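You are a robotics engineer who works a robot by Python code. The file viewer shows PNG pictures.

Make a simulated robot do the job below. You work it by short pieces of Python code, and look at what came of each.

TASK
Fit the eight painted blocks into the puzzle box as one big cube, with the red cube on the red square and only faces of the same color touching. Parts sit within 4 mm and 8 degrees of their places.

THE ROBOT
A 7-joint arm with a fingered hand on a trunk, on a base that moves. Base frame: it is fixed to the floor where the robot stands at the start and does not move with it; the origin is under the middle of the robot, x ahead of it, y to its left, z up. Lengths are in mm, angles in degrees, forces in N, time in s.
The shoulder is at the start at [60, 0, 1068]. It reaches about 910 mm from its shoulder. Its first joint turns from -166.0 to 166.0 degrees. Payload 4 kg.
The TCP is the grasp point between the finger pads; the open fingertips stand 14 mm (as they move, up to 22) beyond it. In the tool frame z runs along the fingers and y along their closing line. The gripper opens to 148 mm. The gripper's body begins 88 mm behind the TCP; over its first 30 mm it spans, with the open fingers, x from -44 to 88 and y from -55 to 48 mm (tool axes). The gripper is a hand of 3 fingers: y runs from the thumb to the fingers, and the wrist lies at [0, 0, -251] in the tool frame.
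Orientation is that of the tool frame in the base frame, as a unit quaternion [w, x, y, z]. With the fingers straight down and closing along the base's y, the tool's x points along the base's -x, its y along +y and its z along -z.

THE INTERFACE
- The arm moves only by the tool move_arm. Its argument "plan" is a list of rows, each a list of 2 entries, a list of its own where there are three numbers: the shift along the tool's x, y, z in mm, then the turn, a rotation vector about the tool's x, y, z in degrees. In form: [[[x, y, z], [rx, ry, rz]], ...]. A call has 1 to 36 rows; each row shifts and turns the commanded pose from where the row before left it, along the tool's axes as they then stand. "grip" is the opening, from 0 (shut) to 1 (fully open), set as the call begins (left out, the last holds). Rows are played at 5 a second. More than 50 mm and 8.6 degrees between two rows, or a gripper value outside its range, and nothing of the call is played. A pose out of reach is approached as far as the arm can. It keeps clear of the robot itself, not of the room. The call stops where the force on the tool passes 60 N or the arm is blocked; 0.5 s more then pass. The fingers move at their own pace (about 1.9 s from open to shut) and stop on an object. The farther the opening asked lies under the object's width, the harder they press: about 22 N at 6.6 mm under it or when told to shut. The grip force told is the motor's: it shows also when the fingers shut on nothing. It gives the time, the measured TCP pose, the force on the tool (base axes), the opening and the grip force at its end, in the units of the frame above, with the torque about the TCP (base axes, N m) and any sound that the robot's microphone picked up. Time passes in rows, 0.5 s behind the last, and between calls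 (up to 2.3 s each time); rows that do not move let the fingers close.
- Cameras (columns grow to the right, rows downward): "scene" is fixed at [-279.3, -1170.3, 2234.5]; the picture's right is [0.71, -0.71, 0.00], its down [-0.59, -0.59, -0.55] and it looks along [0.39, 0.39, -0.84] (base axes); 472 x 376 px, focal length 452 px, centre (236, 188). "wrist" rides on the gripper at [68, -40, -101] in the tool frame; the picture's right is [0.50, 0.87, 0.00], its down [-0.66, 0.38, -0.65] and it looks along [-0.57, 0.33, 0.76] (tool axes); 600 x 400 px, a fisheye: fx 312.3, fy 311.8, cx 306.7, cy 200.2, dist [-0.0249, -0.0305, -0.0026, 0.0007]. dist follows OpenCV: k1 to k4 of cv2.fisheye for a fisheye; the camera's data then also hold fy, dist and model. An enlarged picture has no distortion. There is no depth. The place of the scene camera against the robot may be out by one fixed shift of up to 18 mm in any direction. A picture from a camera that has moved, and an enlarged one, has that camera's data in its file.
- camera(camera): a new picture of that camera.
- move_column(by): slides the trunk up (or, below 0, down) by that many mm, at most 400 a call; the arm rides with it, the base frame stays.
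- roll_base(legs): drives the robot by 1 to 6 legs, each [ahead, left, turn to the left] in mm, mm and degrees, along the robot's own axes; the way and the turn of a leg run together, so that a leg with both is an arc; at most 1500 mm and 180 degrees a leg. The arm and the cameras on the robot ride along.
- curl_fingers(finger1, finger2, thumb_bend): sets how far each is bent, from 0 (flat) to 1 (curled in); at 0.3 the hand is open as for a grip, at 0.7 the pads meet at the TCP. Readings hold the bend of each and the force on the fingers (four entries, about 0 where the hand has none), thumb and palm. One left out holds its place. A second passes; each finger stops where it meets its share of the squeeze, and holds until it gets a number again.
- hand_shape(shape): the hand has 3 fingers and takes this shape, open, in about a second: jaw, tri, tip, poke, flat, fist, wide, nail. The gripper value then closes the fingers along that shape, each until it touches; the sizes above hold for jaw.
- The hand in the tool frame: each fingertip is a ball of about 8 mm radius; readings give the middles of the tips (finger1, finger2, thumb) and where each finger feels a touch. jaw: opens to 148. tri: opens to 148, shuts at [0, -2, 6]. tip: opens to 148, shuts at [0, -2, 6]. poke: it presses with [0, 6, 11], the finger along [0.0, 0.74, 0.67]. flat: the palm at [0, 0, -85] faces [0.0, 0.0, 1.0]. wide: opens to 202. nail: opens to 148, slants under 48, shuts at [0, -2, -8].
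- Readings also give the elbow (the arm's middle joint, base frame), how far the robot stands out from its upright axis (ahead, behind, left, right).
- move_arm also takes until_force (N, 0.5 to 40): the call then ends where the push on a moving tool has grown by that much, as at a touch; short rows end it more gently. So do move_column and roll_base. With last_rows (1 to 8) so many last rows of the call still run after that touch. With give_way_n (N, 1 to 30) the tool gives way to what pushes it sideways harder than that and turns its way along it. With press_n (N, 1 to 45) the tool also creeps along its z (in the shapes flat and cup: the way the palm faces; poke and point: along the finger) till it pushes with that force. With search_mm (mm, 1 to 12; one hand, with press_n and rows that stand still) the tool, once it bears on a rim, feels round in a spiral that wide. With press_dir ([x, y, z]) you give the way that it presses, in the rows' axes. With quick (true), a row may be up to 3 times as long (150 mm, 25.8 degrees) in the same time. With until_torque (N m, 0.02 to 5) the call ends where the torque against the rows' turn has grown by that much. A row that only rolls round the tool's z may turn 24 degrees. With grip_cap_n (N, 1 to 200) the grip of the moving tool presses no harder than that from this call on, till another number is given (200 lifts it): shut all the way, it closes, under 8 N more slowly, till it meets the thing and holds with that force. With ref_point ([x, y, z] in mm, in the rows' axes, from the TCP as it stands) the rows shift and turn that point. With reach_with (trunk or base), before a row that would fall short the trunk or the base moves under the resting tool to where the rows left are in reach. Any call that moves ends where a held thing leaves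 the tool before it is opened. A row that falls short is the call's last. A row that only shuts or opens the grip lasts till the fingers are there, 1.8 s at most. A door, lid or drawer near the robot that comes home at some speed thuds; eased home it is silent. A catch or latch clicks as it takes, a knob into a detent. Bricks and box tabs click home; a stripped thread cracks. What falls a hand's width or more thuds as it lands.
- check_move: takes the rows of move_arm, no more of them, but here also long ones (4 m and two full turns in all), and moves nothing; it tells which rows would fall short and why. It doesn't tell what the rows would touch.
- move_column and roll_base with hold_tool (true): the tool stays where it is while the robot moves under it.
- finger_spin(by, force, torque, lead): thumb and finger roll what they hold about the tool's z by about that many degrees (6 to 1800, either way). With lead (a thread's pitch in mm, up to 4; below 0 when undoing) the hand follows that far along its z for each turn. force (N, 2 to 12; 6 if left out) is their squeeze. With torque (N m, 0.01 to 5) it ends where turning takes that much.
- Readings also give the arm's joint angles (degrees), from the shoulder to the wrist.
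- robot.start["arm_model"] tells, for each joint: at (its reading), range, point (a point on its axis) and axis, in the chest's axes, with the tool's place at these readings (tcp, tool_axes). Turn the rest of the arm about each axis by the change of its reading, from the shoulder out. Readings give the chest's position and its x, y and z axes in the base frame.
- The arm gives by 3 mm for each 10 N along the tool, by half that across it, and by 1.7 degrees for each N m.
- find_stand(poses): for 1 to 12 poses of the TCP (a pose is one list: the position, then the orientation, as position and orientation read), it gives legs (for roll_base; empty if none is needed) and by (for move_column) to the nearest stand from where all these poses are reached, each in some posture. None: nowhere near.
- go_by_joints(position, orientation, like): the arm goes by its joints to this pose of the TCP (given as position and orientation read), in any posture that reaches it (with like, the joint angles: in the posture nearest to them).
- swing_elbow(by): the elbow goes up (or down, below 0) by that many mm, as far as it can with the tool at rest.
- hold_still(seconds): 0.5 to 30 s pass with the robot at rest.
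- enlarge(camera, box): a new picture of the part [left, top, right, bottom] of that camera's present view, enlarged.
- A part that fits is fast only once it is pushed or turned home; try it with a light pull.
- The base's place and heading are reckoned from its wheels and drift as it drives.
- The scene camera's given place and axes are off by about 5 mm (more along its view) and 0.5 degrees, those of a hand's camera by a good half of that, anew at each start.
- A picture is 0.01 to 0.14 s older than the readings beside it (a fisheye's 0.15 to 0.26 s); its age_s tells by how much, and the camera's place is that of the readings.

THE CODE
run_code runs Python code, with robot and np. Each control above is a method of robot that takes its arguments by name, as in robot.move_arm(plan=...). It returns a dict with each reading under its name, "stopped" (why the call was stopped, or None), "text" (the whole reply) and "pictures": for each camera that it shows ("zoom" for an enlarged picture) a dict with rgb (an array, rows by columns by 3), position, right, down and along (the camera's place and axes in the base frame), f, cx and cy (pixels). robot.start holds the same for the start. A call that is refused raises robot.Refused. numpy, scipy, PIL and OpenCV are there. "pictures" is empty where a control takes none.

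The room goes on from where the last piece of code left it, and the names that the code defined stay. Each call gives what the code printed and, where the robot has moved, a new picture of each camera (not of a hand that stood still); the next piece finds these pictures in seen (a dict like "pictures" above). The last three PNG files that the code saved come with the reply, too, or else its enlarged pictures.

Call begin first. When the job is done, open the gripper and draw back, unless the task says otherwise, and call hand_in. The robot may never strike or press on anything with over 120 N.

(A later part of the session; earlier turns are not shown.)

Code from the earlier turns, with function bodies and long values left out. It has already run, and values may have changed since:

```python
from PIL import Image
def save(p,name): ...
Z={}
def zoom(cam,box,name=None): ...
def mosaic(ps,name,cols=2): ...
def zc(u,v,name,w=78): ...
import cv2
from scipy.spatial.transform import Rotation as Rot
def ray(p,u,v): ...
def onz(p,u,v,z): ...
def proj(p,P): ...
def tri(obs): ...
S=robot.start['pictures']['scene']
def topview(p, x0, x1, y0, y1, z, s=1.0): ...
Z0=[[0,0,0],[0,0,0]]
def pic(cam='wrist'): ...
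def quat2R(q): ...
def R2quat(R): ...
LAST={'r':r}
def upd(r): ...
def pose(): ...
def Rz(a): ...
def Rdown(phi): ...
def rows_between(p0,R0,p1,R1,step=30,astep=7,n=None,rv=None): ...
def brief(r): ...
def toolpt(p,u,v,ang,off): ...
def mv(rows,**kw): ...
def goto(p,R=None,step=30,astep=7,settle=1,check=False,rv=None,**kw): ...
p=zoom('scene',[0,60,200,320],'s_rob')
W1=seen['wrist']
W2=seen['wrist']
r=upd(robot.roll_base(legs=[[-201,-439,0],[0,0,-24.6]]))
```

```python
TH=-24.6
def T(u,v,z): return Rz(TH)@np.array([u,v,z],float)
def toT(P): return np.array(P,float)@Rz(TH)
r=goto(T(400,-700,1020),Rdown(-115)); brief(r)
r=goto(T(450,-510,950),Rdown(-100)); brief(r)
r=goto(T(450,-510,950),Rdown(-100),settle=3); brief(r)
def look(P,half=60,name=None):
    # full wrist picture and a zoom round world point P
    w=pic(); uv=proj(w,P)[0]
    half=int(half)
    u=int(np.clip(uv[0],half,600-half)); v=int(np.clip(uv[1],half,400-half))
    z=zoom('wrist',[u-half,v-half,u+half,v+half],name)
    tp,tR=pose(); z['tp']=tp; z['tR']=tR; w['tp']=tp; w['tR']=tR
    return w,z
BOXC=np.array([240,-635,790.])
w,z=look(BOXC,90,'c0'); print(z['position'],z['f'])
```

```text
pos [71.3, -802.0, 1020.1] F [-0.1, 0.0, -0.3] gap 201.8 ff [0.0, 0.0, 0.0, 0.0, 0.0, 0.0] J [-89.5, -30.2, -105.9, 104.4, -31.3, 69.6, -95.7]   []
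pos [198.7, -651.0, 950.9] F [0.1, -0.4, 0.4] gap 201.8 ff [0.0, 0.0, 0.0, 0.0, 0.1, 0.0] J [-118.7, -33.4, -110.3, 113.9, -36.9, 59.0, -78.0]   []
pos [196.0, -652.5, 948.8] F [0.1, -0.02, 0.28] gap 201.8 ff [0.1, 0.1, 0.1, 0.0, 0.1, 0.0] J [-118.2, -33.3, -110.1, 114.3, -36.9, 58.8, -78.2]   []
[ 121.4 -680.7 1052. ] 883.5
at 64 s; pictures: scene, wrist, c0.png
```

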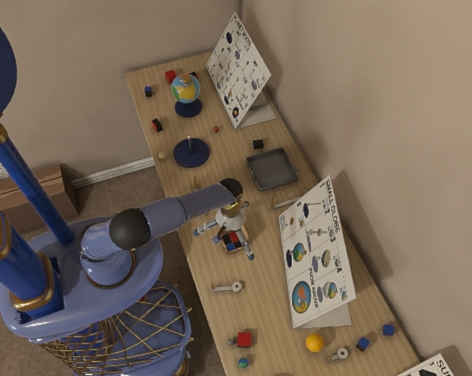

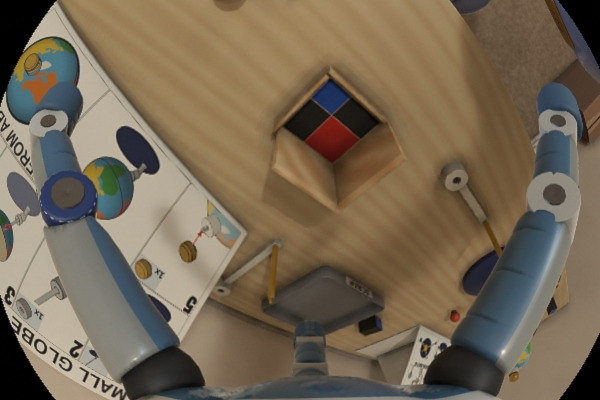

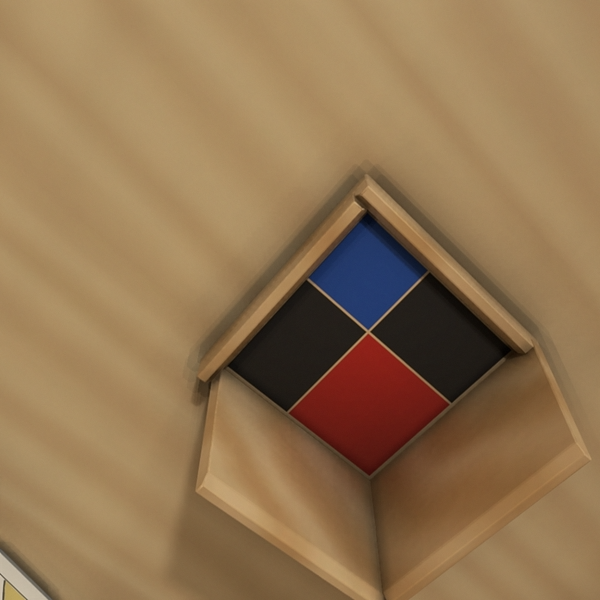

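```python
CV=[z]
X=onz(z,369,332,762); print(X,toT(X))
BOXC=X+np.array([8,3,25.])
def go(p,R=None,tol=0.7,**kw):
    r=goto(p,R,settle=3,**kw)
    if r['stopped']: return r
    for i in range(2):
        e=np.linalg.norm(pose()[0]-np.array(p))
        ea=0 if R is None else np.degrees(Rot.from_matrix(pose()[1].T@R).magnitude())
        if (e<tol and ea<0.4) or e>15: break
        kw2={k:v for k,v in kw.items() if k not in('rv',)}
        r=goto(p,R,settle=3,**kw2)
        if r['stopped']: return r
    return r
def viewpose(P,phi,back,z):
    a=np.radians(phi+120); return np.array([P[0]-back*np.cos(a),P[1]-back*np.sin(a),z])
for i,(phi,back,zz) in enumerate([(-100,20,880),(-150,15,900),(-200,-15,920),(-250,-10,930)]):
    r=go(viewpose(BOXC,phi,back,zz),Rdown(phi)); brief(r)
    w,z=look(BOXC,115); CV.append(z)
mosaic(CV[1:5],'m.png',2)
```

```text
[ 241.93 -608.76  762.  ] [ 473.39 -452.8   762.  ]
pos [230.7, -613.8, 878.7] F [-0.05, -0.25, -0.54] gap 201.8 ff [0.0, 0.0, 0.0, 0.0, 0.1, 0.0] J [-134.6, -40.3, -121.2, 115.2, -45.7, 51.0, -65.1]   []
pos [238.0, -598.7, 900.2] F [0.0, -0.01, 0.13] gap 201.8 ff [0.0, 0.0, 0.0, 0.0, 0.0, 0.1] J [-137.4, -36.2, -122.6, 113.8, -39.0, 51.9, -18.0]   []
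pos [251.9, -620.4, 920.0] F [0.05, 0.05, 0.44] gap 201.8 ff [0.1, 0.0, 0.0, 0.0, 0.1, 0.0] J [-137.5, -36.1, -123.4, 108.3, -36.5, 55.8, 27.1]   []
pos [244.0, -613.0, 930.5] F [0.13, -0.09, 0.05] gap 201.8 ff [0.1, 0.1, 0.1, 0.0, 0.0, 0.0] J [-137.1, -33.2, -123.5, 109.8, -33.7, 55.6, 75.5]   []
at 79 s; pictures: scene, wrist, m.png
```

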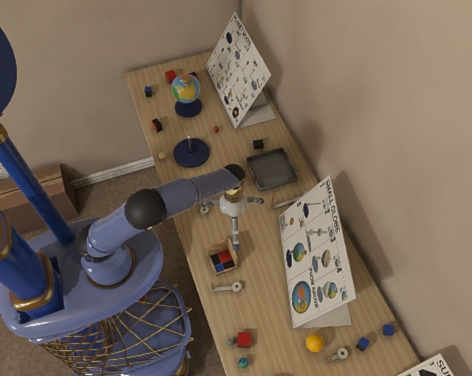

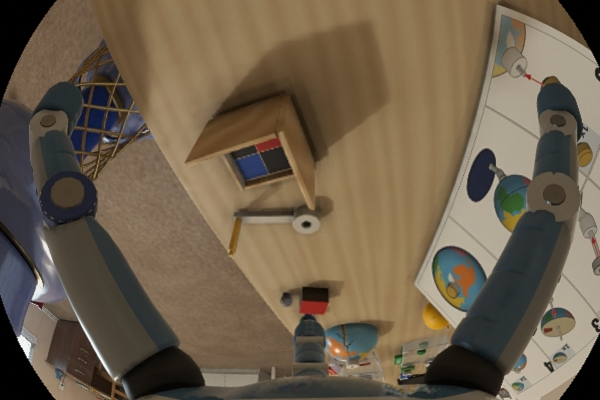

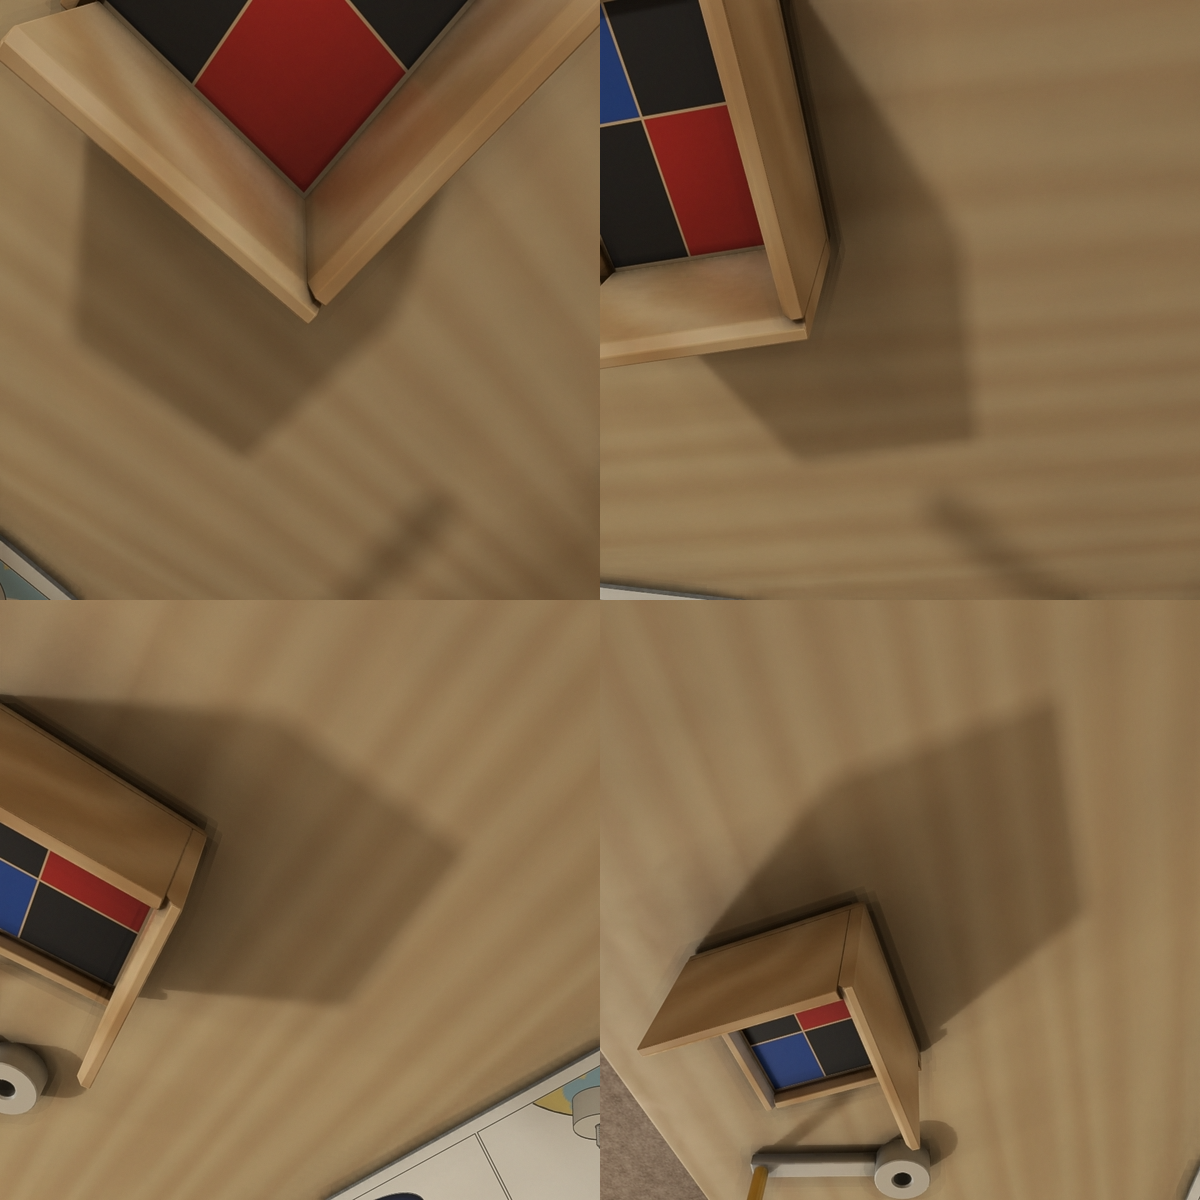

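```python
obs=[(CV[2],41,118),(CV[3],40,279),(CV[4],204,432)]
print(tri(obs)); X2=tri(obs)[0]; print(toT(X2))
print('view1 red corner',onz(CV[1],305,191,X2[2]),' c0 red corner',onz(CV[0],370,475,X2[2]),'c0 cross',onz(CV[0],369,332,X2[2]))
print('view1 red side corners',onz(CV[1],194,82,X2[2]),onz(CV[1],406,70,X2[2]))
print('c0 red side corners',onz(CV[0],289,411,X2[2]),onz(CV[0],449,401,X2[2]))
print('wall top corner',tri([(CV[1],309,322),(CV[2],208,338),(CV[3],181,308),(CV[4],255,388)]))
print('scene old',onz(S,231,241.5,760),'new',onz(seen['scene'],220,261,760))
print(LAST['r']['text'])
a=zc(228,250,'s_box2'); mosaic([Z['s_box'],a],'m.png')
d=np.abs(seen['scene']['rgb'].astype(int)-S['rgb'].astype(int)).sum(2).clip(0,255).astype(np.uint8)
Image.fromarray(cv2.resize(d,None,fx=2,fy=2)).save('d.png')
```

```text
(array([ 158.63, -643.17,  782.33]), [2.33, 0.09, 2.24])
[ 411.97 -518.75  782.33]
view1 red corner [ 206.08 -619.89  782.33]  c0 red corner [ 284.87 -591.35  782.33] c0 cross [ 233.48 -613.81  782.33]
view1 red side corners [ 191.26 -656.19  782.33] [ 170.16 -605.75  782.33]
c0 red side corners [ 269.92 -628.35  782.33] [ 247.35 -577.91  782.33]
wall top corner (array([ 217.59, -617.7 ,  846.38]), [2.84, 2.3, 0.69, 3.21])
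scene old [ 223.78 -640.41  760.  ] new [ 142.81 -667.39  760.  ]
clock: 78.7
position: [244.0, -613.0, 930.5]
orientation: [-0.001, 0.985, 0.174, -0.001]
force: [0.6, 0.2, -0.3]
mean force: [0.13, -0.09, 0.05]
torque: [-0.01, 0.0, 0.0]
finger_gap: 201.8
grip_force: 0.1
shape: wide
bend: [0.04, 0.05, 0.0]
finger forces: [0.1, 0.1, 0.1, 0.0, 0.0, 0.0]
fingertips: [[94.7, 55.4, -12.1], [-94.2, 54.5, -11.8], [0.4, -109.0, -14.1]]
joint angles: [-137.1, -33.2, -123.5, 109.8, -33.7, 55.6, 75.5]
elbow: [-37.5, -620.2, 1338.5]
joints allow a turn about the tool's z of: [110.0, -270.0]
trunk travel left (down, up): [-503.0, 87.0]
robot x, y, heading: [-199.6, -425.1, -24.0]
stands out: [604.0, 310.0, 320.0, 310.0]
chest position: [-200.7, -423.6, 1068.7]
chest axes: [[0.9138, -0.4062, -0.0001], [0.4062, 0.9138, 0.0], [0.0001, 0.0, 1.0]]
at 79 s; pictures: s_box2.png, m.png, d.png
```

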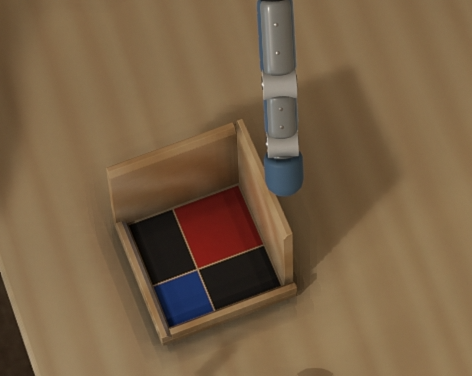

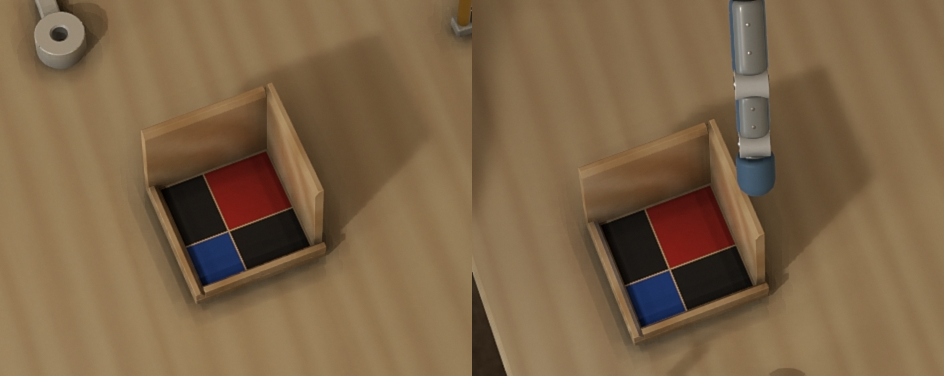

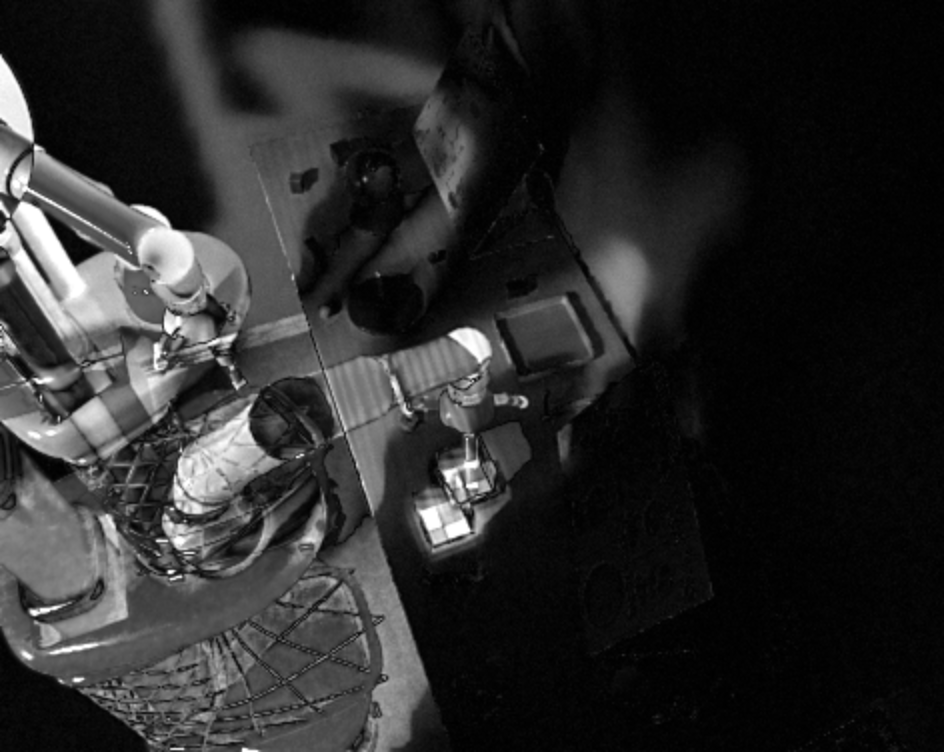

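```python
BOXC=np.array([165,-641,790.])
CV=[];CW=[]
views=[(-250,-75,930),(-200,-55,900),(-160,-30,890),(-130,10,900),(-100,0,890),(-100,60,900),(-100,-20,1000),(-60,-30,900)]
for i,(phi,back,zz) in enumerate(views):
    r=go(viewpose(BOXC,phi,back,zz),Rdown(phi)); brief(r)
    w,z=look(BOXC,100); CV.append(z); CW.append(w)
mosaic([cv2.resize(np.asarray(c['rgb']),(450,450),interpolation=cv2.INTER_AREA) for c in CV],'m.png',4)
```

```text
pos [114.3, -697.8, 929.3] F [0.25, -0.21, 0.25] gap 201.8 ff [0.1, 0.0, 0.0, 0.1, 0.0, 0.0] J [-106.3, -24.4, -116.9, 123.2, -29.1, 49.1, 52.9]   []
pos [174.8, -695.5, 901.3] F [-0.39, -0.15, 0.1] gap 201.8 ff [0.0, 0.0, 0.0, 0.1, 0.0, 0.1] J [-115.6, -40.6, -113.9, 115.3, -46.1, 56.1, 21.3]   []
pos [188.3, -660.3, 890.1] F [-0.04, -0.05, -0.2] gap 201.8 ff [0.0, 0.0, 0.0, 0.0, 0.0, 0.0] J [-116.8, -47.0, -107.6, 117.9, -54.4, 59.0, -6.3]   []
pos [155.7, -639.0, 899.9] F [-0.22, -0.01, -0.09] gap 201.8 ff [0.0, 0.0, 0.0, 0.1, 0.0, 0.0] J [-109.0, -47.7, -98.7, 125.7, -56.6, 61.0, -31.5]   []
pos [164.2, -641.4, 890.9] F [0.25, 0.2, -0.37] gap 201.8 ff [0.0, 0.0, 0.0, 0.0, 0.0, 0.1] J [-111.1, -54.0, -97.8, 123.9, -61.8, 65.6, -58.0]   []
pos [109.4, -660.8, 899.4] F [0.32, -0.19, -0.11] gap 201.8 ff [0.0, 0.0, 0.0, 0.0, 0.0, 0.0] J [-97.6, -52.4, -92.6, 130.4, -60.8, 65.2, -63.6]   []
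pos [183.8, -634.6, 999.2] F [-0.04, -0.11, 0.15] gap 201.8 ff [0.0, 0.1, 0.1, 0.0, 0.0, 0.1] J [-109.0, -47.3, -85.5, 113.9, -48.5, 77.3, -64.0]   []
pos [179.9, -614.8, 900.4] F [0.16, 0.35, -0.23] gap 201.8 ff [0.0, 0.0, 0.1, 0.0, 0.0, 0.0] J [-114.1, -59.5, -92.3, 123.8, -64.9, 71.8, -90.9]   []
at 103 s; pictures: scene, wrist, m.png
```

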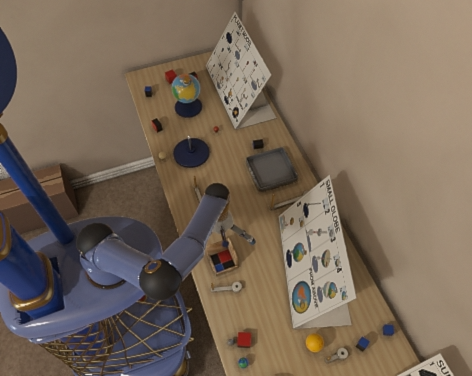

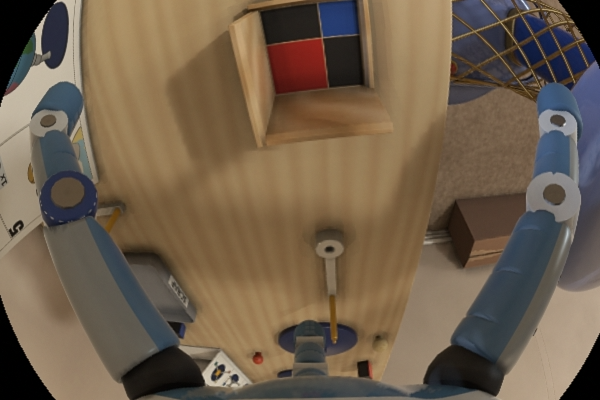

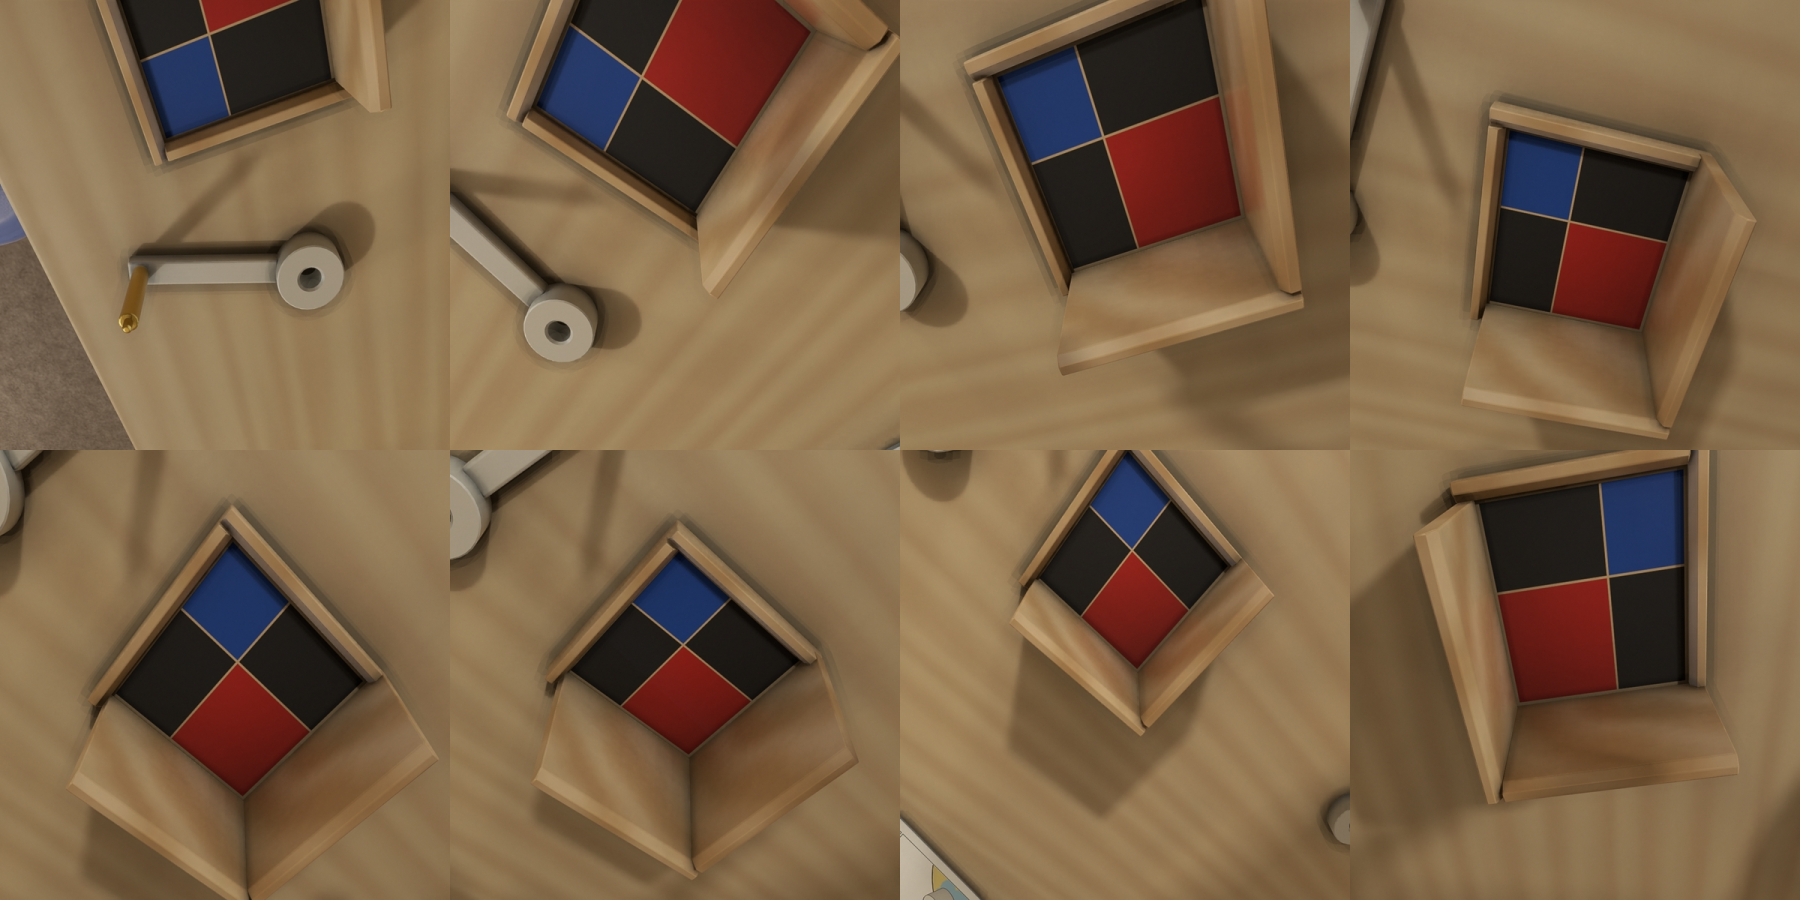

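```python
from scipy.optimize import least_squares
from scipy.ndimage import map_coordinates, gaussian_filter
s=600/450
picks=[ {'C':(209,34),'Bv':(230,114),'Bu':(142,61)},
 {'C':(192,77),'Ru':(286,147),'RC':(360,32),'Bv':(155,151),'Bu':(123,28)},
 {'C':(204,137),'Rv':(320,95),'Ru':(238,248),'RC':(341,215),'Bv':(132,164)},
 {'C':(219,222),'Rv':(317,242),'Ru':(202,312),'RC':(290,329)},
 {'C':(238,211),'Rv':(311,283),'Ru':(171,287),'RC':(243,347)},
 {'C':(233,194),'Rv':(302,251),'Ru':(171,257),'RC':(239,305)},
 {'C':(232,100),'Rv':(289,159),'Ru':(181,167),'RC':(238,219)},
 {'C':(258,127),'Rv':(268,239),'Ru':(148,144),'RC':(170,252)}]
CAM0=np.array([68,-40,-101.])
def corr(p,c):
    # apply hand-eye correction c=(dx,dy,dz tool frame; rotvec deg in tool frame)
    q=dict(p); tR=p['tR']
    q['position']=np.array(p['position'])+tR@c[:3]
    D=tR@Rot.from_rotvec(np.radians(c[3:6])).as_matrix()@tR.T
    for k in('right','down','along'): q[k]=D@np.array(p[k])
    return q
def B2W(b,P): return np.array(P,float)@Rz(b[3]).T+np.array(b[:3])
def model(a,L): return {'C':(-a,-a,0),'RC':(0,0,0),'Ru':(0,-a,0),'Rv':(-a,0,0),'Bu':(-L,-a,0),'Bv':(-a,-L,0)}
def res(x,usec=True):
    c=x[6:12] if usec else np.zeros(6); m=model(x[4],x[5]); out=[]
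    for p,pk in zip(CV,picks):
        q=corr(p,c)
        for k,uv in pk.items(): out+=list(proj(q,B2W(x[:4],m[k]))[0]-((np.array(uv)+0.5)*s-0.5))
    return np.array(out+list(x[6:9]/3)+list(x[9:12]/0.3))
x0=np.array([206,-620,778,-21.8,40,70,0,0,0,0,0,0.])
for usec in(False,True):
    sol=least_squares(res,x0,args=(usec,)); print(sol.x,np.sqrt(np.mean(sol.fun[:-6]**2)))
print(sol.fun.round(1))
for p in CV: print(p['tR'].T@(p['position']-p['tp']), p['tR'].T@p['along'],p['f'])
```

```text
[ 204.61 -621.05  779.94  -20.05   40.48   66.59    0.      0.      0.      0.      0.      0.  ] 8.250408469229043
[ 206.13 -621.5   768.11  -21.87   41.97   69.56    1.3    -5.81    0.32   -0.32    0.23   -0.09] 1.833597116030793
[ 0.2 -2.5  0.1 -2.9  0.  -2.7  1.   2.   2.3  2.7  3.3  1.2  1.1  0.6 -1.1 -2.5 -2.9  0.7 -4.1 -0.4 -1.5  0.3 -2.  -0.5 -1.  -0.2 -0.2 -0.7 -0.   0.2 -1.4
  1.2 -0.6  0.5 -3.  -0.4 -2.4 -4.3 -2.6  0.4 -2.  -2.1  2.3  0.6  1.6 -1.5  1.9 -1.1  1.5 -1.1  0.2  1.5  0.1  2.3 -0.2  1.  -1.   1.1  3.3  0.8  3.1  1.8
  1.8  1.6  2.4  2.9  0.4 -1.9  0.1 -1.1  0.8 -0.3]
[  67.9  -39.3 -103.2] [-0.57  0.33  0.76] 740.8
[  68.18  -40.42 -101.94] [-0.57  0.33  0.76] 741.6
[  68.49  -40.23 -102.55] [-0.56  0.33  0.76] 742.8
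[  69.55  -40.06 -102.2 ] [-0.57  0.33  0.76] 749.4
[  69.04  -38.56 -101.9 ] [-0.57  0.33  0.76] 742.0
[  68.47  -40.1  -103.45] [-0.57  0.33  0.76] 826.4
[  69.71  -40.92 -102.21] [-0.57  0.33  0.76] 742.8
[  69.74  -40.55 -101.6 ] [-0.57  0.33  0.76] 742.8
at 103 s; pictures: none, as the robot has not moved
```

```python
xb=sol.x.copy()
def ridge_obs(p,q,b,a,L,w=7):
    img=np.asarray(p['rgb']).astype(float); G=gaussian_filter(img[...,1],0.7)
    out=[]
    for ax in(0,1):
        for t in np.r_[np.linspace(-L+6,-a-3,6),np.linspace(-a+3,-4,9)]:
            P=np.array([-a,t,0.]) if ax==0 else np.array([t,-a,0.])
            dP=np.array([0,1.,0]) if ax==0 else np.array([1.,0,0])
            uv=proj(q,B2W(b,np.array([P,P+dP]))); d=uv[1]-uv[0]; d/=np.linalg.norm(d); n=np.array([-d[1],d[0]])
            if not(10<uv[0,0]<590 and 10<uv[0,1]<590): continue
            ss=np.arange(-w,w+.01,0.25)
            prof=np.mean([map_coordinates(G,(uv[0]+k*d+ss[:,None]*n)[:,::-1].T,order=1) for k in(-2,-1,0,1,2)],0)
            base=max(prof[:3].mean(),prof[-3:].mean())
            if prof.max()-base<25 or base>75: continue
            wt=np.clip(prof-(base+prof.max())/2,0,None); m=(wt*ss).sum()/wt.sum()
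            out.append((ax,uv[0]+m*n))
    return out
def W2B(b,P): return (np.array(P,float)-np.array(b[:3]))@Rz(b[3])
OBS=[ridge_obs(p,corr(p,xb[6:]),xb[:4],xb[4],xb[5],9) for p in CV]
print([len(o) for o in OBS])
def res2(x):
    c=x[6:12]; a=x[4]; out=[]
    for i,(p,ob,pk) in enumerate(zip(CV,OBS,picks)):
        q=corr(corr(p,c),x[12+6*i:18+6*i])
        for ax,uv in ob:
            P=W2B(x[:4],onz(q,uv[0],uv[1],x[2])); out.append((P[ax]+a)/0.15)
        m=model(x[4],x[5])
        for k,uv in pk.items(): out+=list((proj(q,B2W(x[:4],m[k]))[0]-((np.array(uv)+0.5)*s-0.5))/1.5)
        out+=list(x[12+6*i:15+6*i]/0.5)+list(x[15+6*i:18+6*i]/0.1)
    return np.array(out+list(x[6:9]/3)+list(x[9:12]/0.3))
sol2=least_squares(res2,np.r_[xb,np.zeros(48)],loss='soft_l1'); print(sol2.x[:12],np.sqrt(np.mean(sol2.fun**2))); print(sol2.x[12:].reshape(-1,6))
cov=np.linalg.inv(sol2.jac.T@sol2.jac); print(np.sqrt(np.diag(cov))[:12])
CC=sol2.x[6:12].copy(); BOX=sol2.x[:4].copy()
CQ=[corr(corr(p,CC),sol2.x[12+6*i:18+6*i]) for i,p in enumerate(CV)]
for i in(1,2,4,7): save(CV[i],f'cv{i}.png')
mosaic([CV[1],CV[2],CV[4],CV[7]],'m.png',2)
```

```text
[19, 26, 30, 30, 30, 30, 30, 30]
[ 206.4  -621.65  767.82  -22.08   42.     69.61    2.     -3.21    0.01    0.18    0.08   -0.01] 0.417128764091642
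[[ 0.43 -0.15  0.05  0.03  0.08  0.  ]
 [-0.03  0.19 -0.28 -0.04 -0.01  0.04]
 [-0.25 -0.46  0.17  0.07 -0.04  0.01]
 [-0.05 -0.13 -0.01  0.03 -0.02 -0.02]
 [-0.11 -0.61  0.14  0.12 -0.01  0.01]
 [ 0.18  0.2   0.13 -0.01  0.03 -0.05]
 [-0.1   0.39 -0.02 -0.1  -0.02  0.04]
 [ 0.06  0.3  -0.22 -0.06  0.   -0.03]]
[0.7  0.56 3.62 0.27 0.38 0.65 1.   1.03 3.   0.22 0.19 0.26]
at 103 s; pictures: cv4.png, cv7.png, m.png
```

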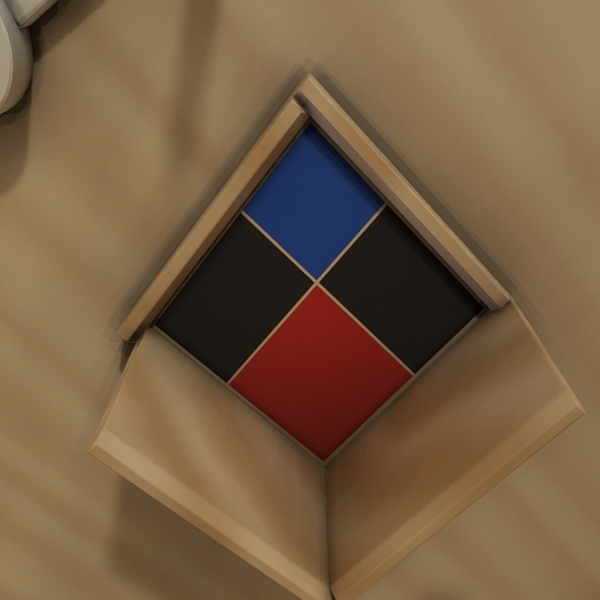

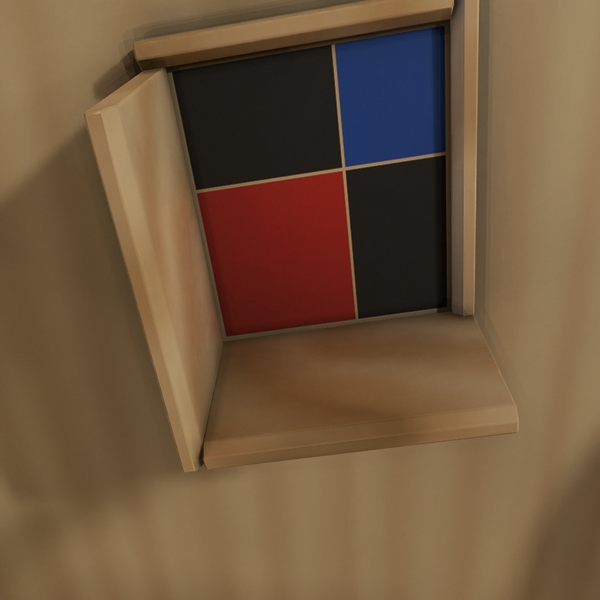

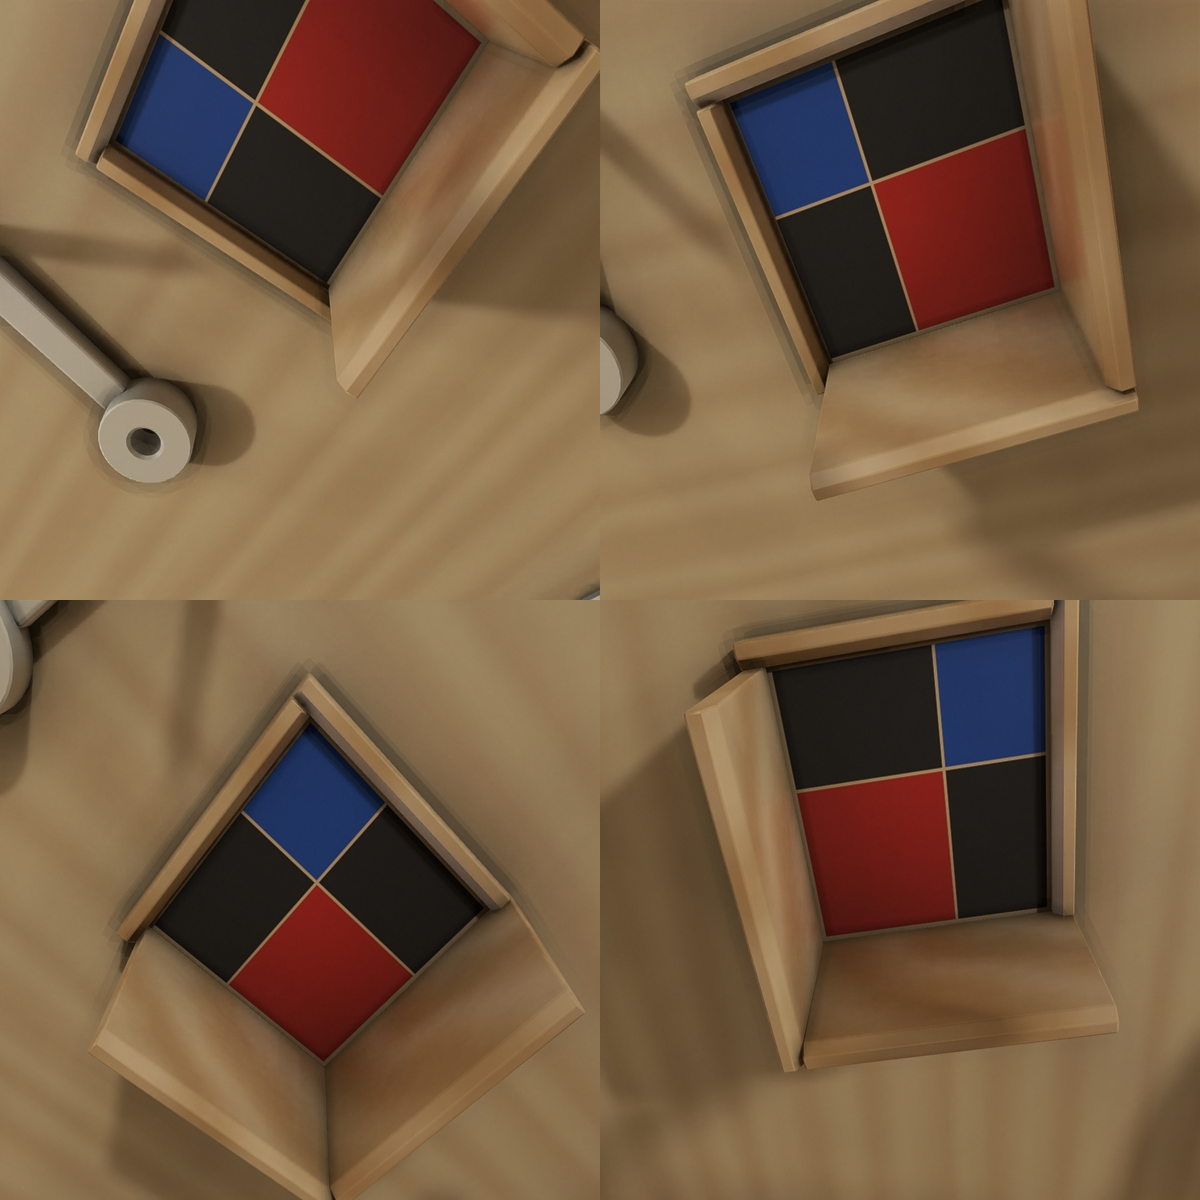

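```python
def tb(obs):
    X,e=tri([(CQ[i],u,v) for i,u,v in obs]); return W2B(BOX,X),e
print('uwall end top outer',tb([(1,357,397),(2,216,499),(4,90,449),(7,85,115)]))
print('corner top outer',tb([(2,537,409),(7,185,471)]))
print('vwall end top outer',tb([(4,584,410),(7,517,432)]))
print('front rim end outer',tb([(1,78,153),(2,88,82),(4,309,73)]))
print('right rim other end outer',tb([(4,118,333),(7,134,41)]))
print('floor corner',tb([(2,456,288),(4,325,464),(7,222,339),(1,483,41)]))
print('hub hole',tri([(CQ[0],413,372),(CQ[1],144,441)]))
def draw(q,segs,col=(0,255,0),img=None,sc=1):
    if img is None:
        img=np.asarray(q['rgb']).astype(np.uint8).copy()
        if sc!=1: img=cv2.resize(img,None,fx=sc,fy=sc,interpolation=cv2.INTER_CUBIC)
    for A,B in segs:
        uv=(proj(q,np.linspace(A,B,6))+0.5)*sc-0.5
        if np.abs(uv).max()>1e4: continue
        cv2.polylines(img,[np.round(uv*16).astype(np.int32)],False,col,1,cv2.LINE_AA,4)
    return img
def cuboid(lo,hi):
    segs=[]
    for ax in range(3):
        o=[i for i in range(3) if i!=ax]
        for i in(0,1):
            for j in(0,1):
                A=np.zeros(3);A[o[0]]=(lo,hi)[i][o[0]];A[o[1]]=(lo,hi)[j][o[1]];B=A.copy();A[ax]=lo[ax];B[ax]=hi[ax];segs.append((A,B))
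    return segs
def tw(b,segs): return [(B2W(b,A),B2W(b,B)) for A,B in segs]
ims=[draw(CQ[i],tw(BOX,cuboid([-71,-71,0],[1,1,70])+cuboid([-71,-71,0],[1,1,12]))) for i in(1,2,4,7)]
mosaic(ims,'m.png',2)
```

```text
uwall end top outer (array([  6.63, -70.79,  69.6 ]), [0.33, 0.35, 0.49, 0.11])
corner top outer (array([ 6.23,  6.48, 70.33]), [0.23, 0.23])
vwall end top outer (array([-77.33,   7.71,  68.09]), [0.05, 0.05])
front rim end outer (array([-77.32, -77.46,   2.44]), [0.37, 0.17, 0.37])
right rim other end outer (array([  6.16, -77.43,   7.71]), [0.27, 0.27])
floor corner (array([0.49, 0.53, 0.23]), [0.17, 0.54, 0.73, 0.38])
hub hole (array([ 127.65, -751.15,  768.14]), [0.22, 0.22])
at 103 s; pictures: m.png
```

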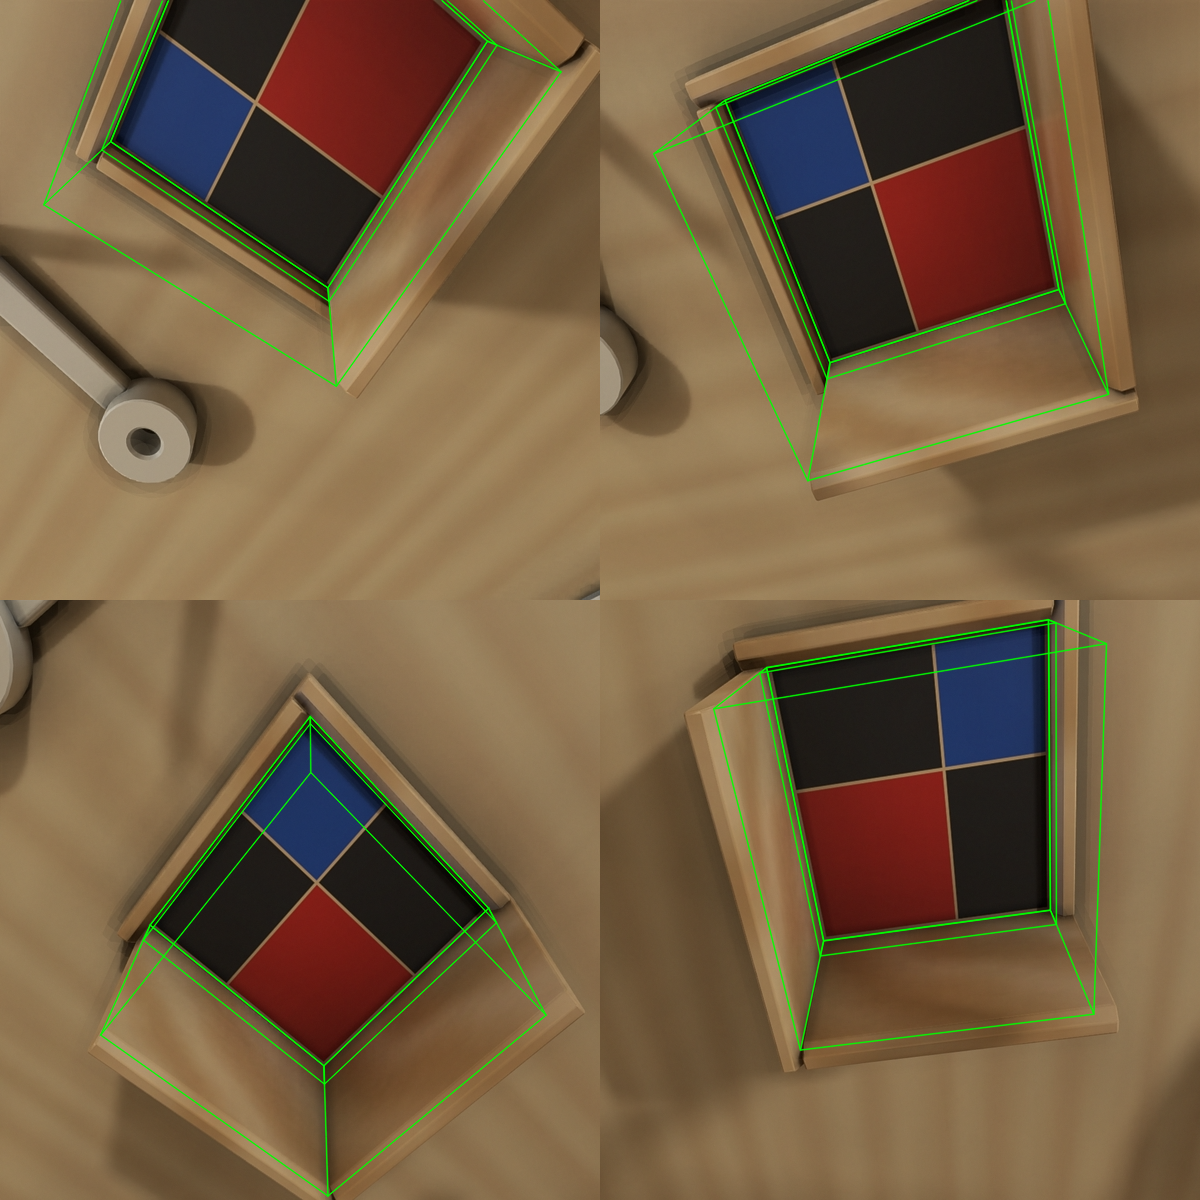

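```python
r=go(T(540,-400,920),Rdown(-130)); brief(r)
r=upd(robot.hand_shape(shape='jaw'))
r=mv([Z0]*8,grip=0.1); brief(r); print(r['fingertips'])
r=go(T(540,-400,800),Rdown(-130)); brief(r)
r=mv([[[0,0,2],[0,0,0]]]*22,until_force=2.0); print(r['text'])
r=upd(robot.hold_still(seconds=1)); print(r['text'])
```

```text
pos [324.7, -588.7, 920.2] F [-0.42, -0.23, 0.17] gap 201.8 ff [0.0, 0.0, 0.1, 0.1, 0.0, 0.0] J [-143.2, -55.0, -108.9, 94.5, -54.7, 72.0, -28.2]   []
pos [324.7, -588.7, 920.2] F [0.09, 0.03, -0.11] gap 14.0 ff [0.0, 0.1, 0.0, 0.0, 0.1, 0.0] J [-143.2, -55.0, -108.9, 94.5, -54.7, 72.0, -28.2]   []
[[13.2, 7.8, 6.5], [-13.0, 6.9, 5.3], [-0.3, -15.8, 5.9]]
pos [325.0, -587.5, 798.9] F [0.17, -0.07, 0.07] gap 14.0 ff [0.0, 0.0, 0.1, 0.0, 0.0, 0.0] J [-147.3, -65.0, -118.8, 97.3, -65.4, 60.9, -21.9]   []
STOPPED: stopped in row 14: the force on the tool changed by as much as was asked; the commanded pose now lies on the row's line, as far along as the tool got
clock: 118.5
position: [325.9, -587.4, 775.6]
orientation: [0.001, 0.345, 0.939, -0.001]
force: [-0.4, -0.2, 0.4]
torque: [-0.04, -0.01, 0.0]
finger_gap: 14.4
grip_force: 0.2
shape: jaw
bend: [0.66, 0.66, 0.66]
finger forces: [0.0, 0.2, 0.0, 0.0, 0.6, 0.0]
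fingertips: [[13.2, 7.8, 6.5], [-13.3, 8.3, 6.3], [0.0, -14.5, 6.3]]
touch: [-, -, [1.2, -16.3, 14.8]]
joint angles: [-148.3, -67.3, -120.7, 96.8, -67.6, 59.1, -21.0]
elbow: [58.2, -692.6, 1179.1]
joints allow a turn about the tool's z of: [200.0, -150.0]
trunk travel left (down, up): [-502.0, 88.0]
robot x, y, heading: [-199.6, -425.1, -24.0]
stands out: [606.0, 310.0, 320.0, 310.0]
chest position: [-200.2, -424.5, 1066.6]
chest axes: [[0.9138, -0.4061, -0.0001], [0.4061, 0.9138, 0.0], [0.0001, 0.0, 1.0]]
stopped in row 14: the force on the tool changed by as much as was asked; the commanded pose now lies on the row's line, as far along as the tool got
clock: 119.5
position: [325.9, -587.4, 775.6]
orientation: [0.001, 0.345, 0.939, -0.001]
force: [-0.4, -0.5, 0.3]
mean force: [-0.22, -0.01, 0.99]
torque: [0.0, -0.01, 0.02]
finger_gap: 14.4
grip_force: 0.0
shape: jaw
bend: [0.66, 0.66, 0.66]
finger forces: [0.1, 0.3, 0.0, 0.0, 0.6, 0.0]
fingertips: [[13.2, 7.8, 6.5], [-13.3, 8.3, 6.3], [0.0, -14.5, 6.3]]
touch: [-, -, [1.1, -16.8, 14.7]]
joint angles: [-148.3, -67.3, -120.7, 96.8, -67.6, 59.1, -21.0]
elbow: [58.2, -692.6, 1179.1]
trunk travel left (down, up): [-502.0, 88.0]
robot x, y, heading: [-199.6, -425.1, -24.0]
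stands out: [606.0, 310.0, 320.0, 310.0]
chest position: [-200.2, -424.5, 1066.7]
chest axes: [[0.9138, -0.4062, -0.0001], [0.4062, 0.9138, 0.0], [0.0001, 0.0, 1.0]]
at 119 s; pictures: scene, wrist
```

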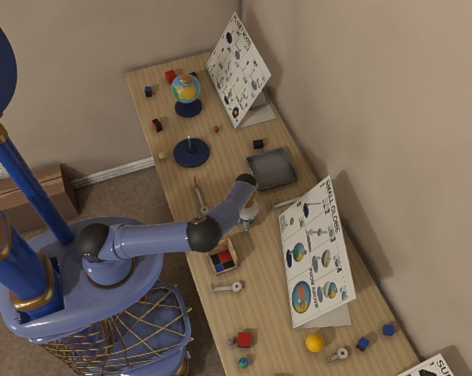

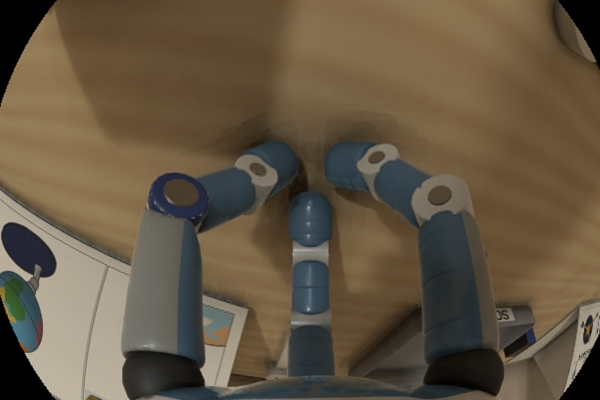

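```python
ZT=761.0
r=go(T(540,-400,930),Rdown(-130)); 
r=mv([Z0]*9,grip=1.0)
def shot(P,half=70):
    r=upd(robot.hold_still(seconds=0.5))
    w,z=look(P,half); return corr(w,CC),corr(z,CC)
def block_edges(dims,Rb,c,cam):
    # visible edges of a cuboid (centre c, rotation Rb); returns list (A,B local, nvis)
    h=np.array(dims)/2; cl=Rb.T@(cam-c); out=[]
    for ax in range(3):
        o=[i for i in range(3) if i!=ax]
        for s0 in(-1,1):
            for s1 in(-1,1):
                v0=s0*cl[o[0]]>h[o[0]]; v1=s1*cl[o[1]]>h[o[1]]
                if v0 or v1:
                    A=np.zeros(3);A[o[0]]=s0*(h[o[0]]-0.3);A[o[1]]=s1*(h[o[1]]-0.3);B=A.copy();A[ax]=-h[ax];B[ax]=h[ax]
                    out.append((A,B,int(v0)+int(v1)))
    return out
def fitblock(qs,dims,c,Rb,free=(0,1,5),ws=(14,8,5,3),skip=None,verbose=True):
    c=np.array(c,float);Rb=Rb.copy(); free=list(free)
    imgs=[gaussian_filter(np.sqrt(np.asarray(q['rgb']).astype(float)),(1,1,0)) for q in qs]
    for w in ws:
        obs=[]
        for q,im in zip(qs,imgs):
            Ps=[];Ns=[];Us=[];Ws=[]
            for A,B,nv in block_edges(dims,Rb,c,q['position']):
                for t in np.linspace(0.12,0.88,9):
                    P=A+(B-A)*t; uv=proj(q,np.array([P,P+(B-A)*0.02])@Rb.T+c)
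                    d=uv[1]-uv[0]; d/=np.linalg.norm(d); n=np.array([-d[1],d[0]])
                    if not(w<uv[0,0]<im.shape[1]-w and w<uv[0,1]<im.shape[0]-w): continue
                    if skip is not None and skip(q,uv[0],P@Rb.T+c): continue
                    ss=np.arange(-w-1,w+1.01,0.5)
                    pr=np.mean([[map_coordinates(im[...,ch],(uv[0]+k*d+ss[:,None]*n)[:,::-1].T,order=1) for ch in range(3)] for k in(-2,0,2)],0)
                    g=np.linalg.norm(pr[:,4:]-pr[:,:-4],axis=0); sm=ss[2:-2]
                    i=np.argmax(g*(1-0.3*(sm/w)**2))
                    if g[i]<0.6: continue
                    lo,hi=max(i-2,0),i+3; m=(g[lo:hi]**2*sm[lo:hi]).sum()/(g[lo:hi]**2).sum()
                    Ps.append(P);Ns.append(n);Us.append(uv[0]+m*n);Ws.append(min(g[i]/2.5,1))
            if Ps: obs.append((q,np.array(Ps),np.array(Ns),np.array(Us),np.array(Ws)))
        def f(x):
            d=np.zeros(6);d[free]=x; R=Rot.from_rotvec(np.radians(d[3:])).as_matrix()@Rb
            return np.concatenate([((proj(q,P@R.T+c+d[:3])-U)*N).sum(1)*Wt for q,P,N,U,Wt in obs]+[x*0.05])
        so=least_squares(f,np.zeros(len(free)),loss='cauchy',f_scale=max(1,w/4))
        d=np.zeros(6);d[free]=so.x; c=c+d[:3];Rb=Rot.from_rotvec(np.radians(d[3:])).as_matrix()@Rb
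    if verbose: print('fit c',c,'ypr',Rot.from_matrix(Rb).as_euler('ZYX',degrees=True),'n',len(so.fun),'med',round(float(np.median(np.abs(so.fun))),2))
    return c,Rb
def drawblock(q,dims,c,Rb,img=None,col=(0,255,0)):
    return draw(q,[(Rb@A+c,Rb@B+c) for A,B,_ in block_edges(dims,Rb,c,q['position'])],col,img)
def grid(im,step=100):
    im=im.copy()
    for k in range(0,max(im.shape),step):
        cv2.line(im,(k,0),(k,6),(255,255,0));cv2.line(im,(0,k),(6,k),(255,255,0))
    return im
P=np.array([15,-900,775.])
r=go(viewpose(P,-160,20,930),Rdown(-160)); brief(r)
w,z=shot(P,80); save(z,'z.png')
```

```text
pos [-0.2, -887.1, 930.1] F [-0.15, 0.03, 0.28] gap 147.3 ff [0.0, 0.0, 0.0, 0.0, 0.0, 0.0] J [-83.8, -52.2, -105.8, 101.2, -54.0, 70.9, -50.5]   []
at 133 s; pictures: scene, wrist, z.png
```

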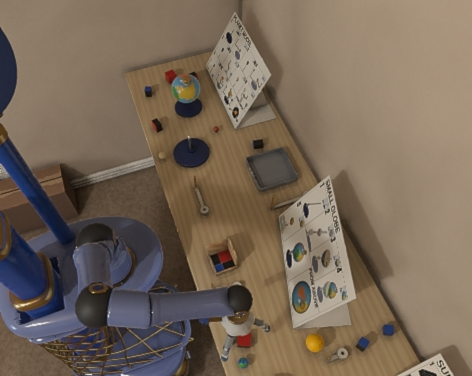

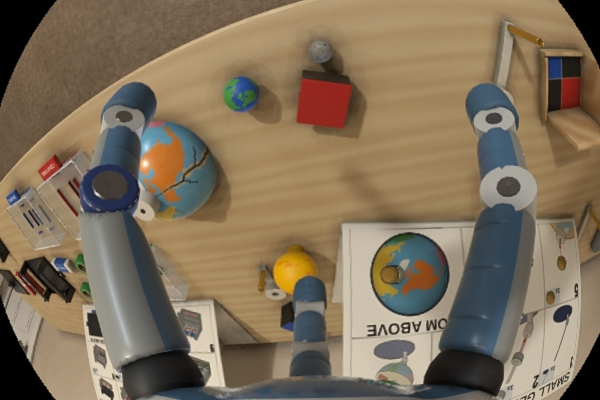

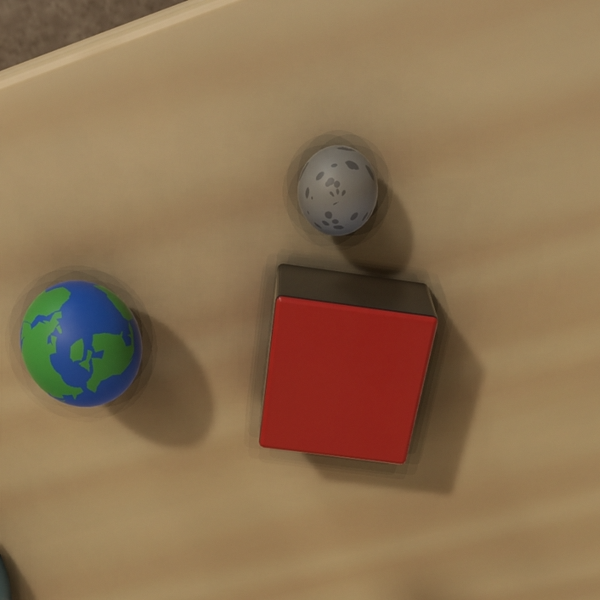

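```python
def init_top(q,corners,ztop):
    P=np.array([onz(q,u,v,ztop) for u,v in corners]); c=P.mean(0)
    e=(P[1]-P[0])+(P[2]-P[3]); yaw=np.degrees(np.arctan2(e[1],e[0]))
    print('sides',[round(float(np.linalg.norm(P[(i+1)%4]-P[i])),1) for i in range(4)],'c',c,'yaw',round(yaw,1))
    return c,yaw
c,yaw=init_top(z,[(277,296),(438,317),(405,464),(259,446)],ZT+28)
c[2]=ZT+14
cF,RF=fitblock([z],(42,42,28),c,Rz(yaw))
print('moon',onz(z,338,190,ZT+10),'earth',onz(z,81,343,ZT+15), 'edge',toT(onz(z,100,38,ZT)),toT(onz(z,0,72,ZT)))
print('big globe',toT(onz(w,170,168,ZT+45)),'sun',toT(onz(w,295,270,ZT+28)),'sign',toT(onz(w,342,223,ZT)),toT(onz(w,575,220,ZT)))
Image.fromarray(drawblock(z,(42,42,28),cF,RF)).save('z.png')
```

```text
sides [41.0, 41.1, 41.3, 40.9] c [  21.93 -892.97  789.  ] yaw 42.6
fit c [  22.15 -893.15  775.  ] ypr [42.41  0.    0.  ] n 83 med 0.48
moon [ -12.46 -867.38  771.  ] earth [ -28.67 -943.71  776.  ] edge [ 305.14 -840.85  761.  ] [ 305.02 -866.95  761.  ]
big globe [ 403.07 -954.03  806.  ] sun [ 600.05 -891.04  789.  ] sign [ 558.95 -819.38  761.  ] [ 681.73 -402.71  761.  ]
at 133 s; pictures: z.png
```

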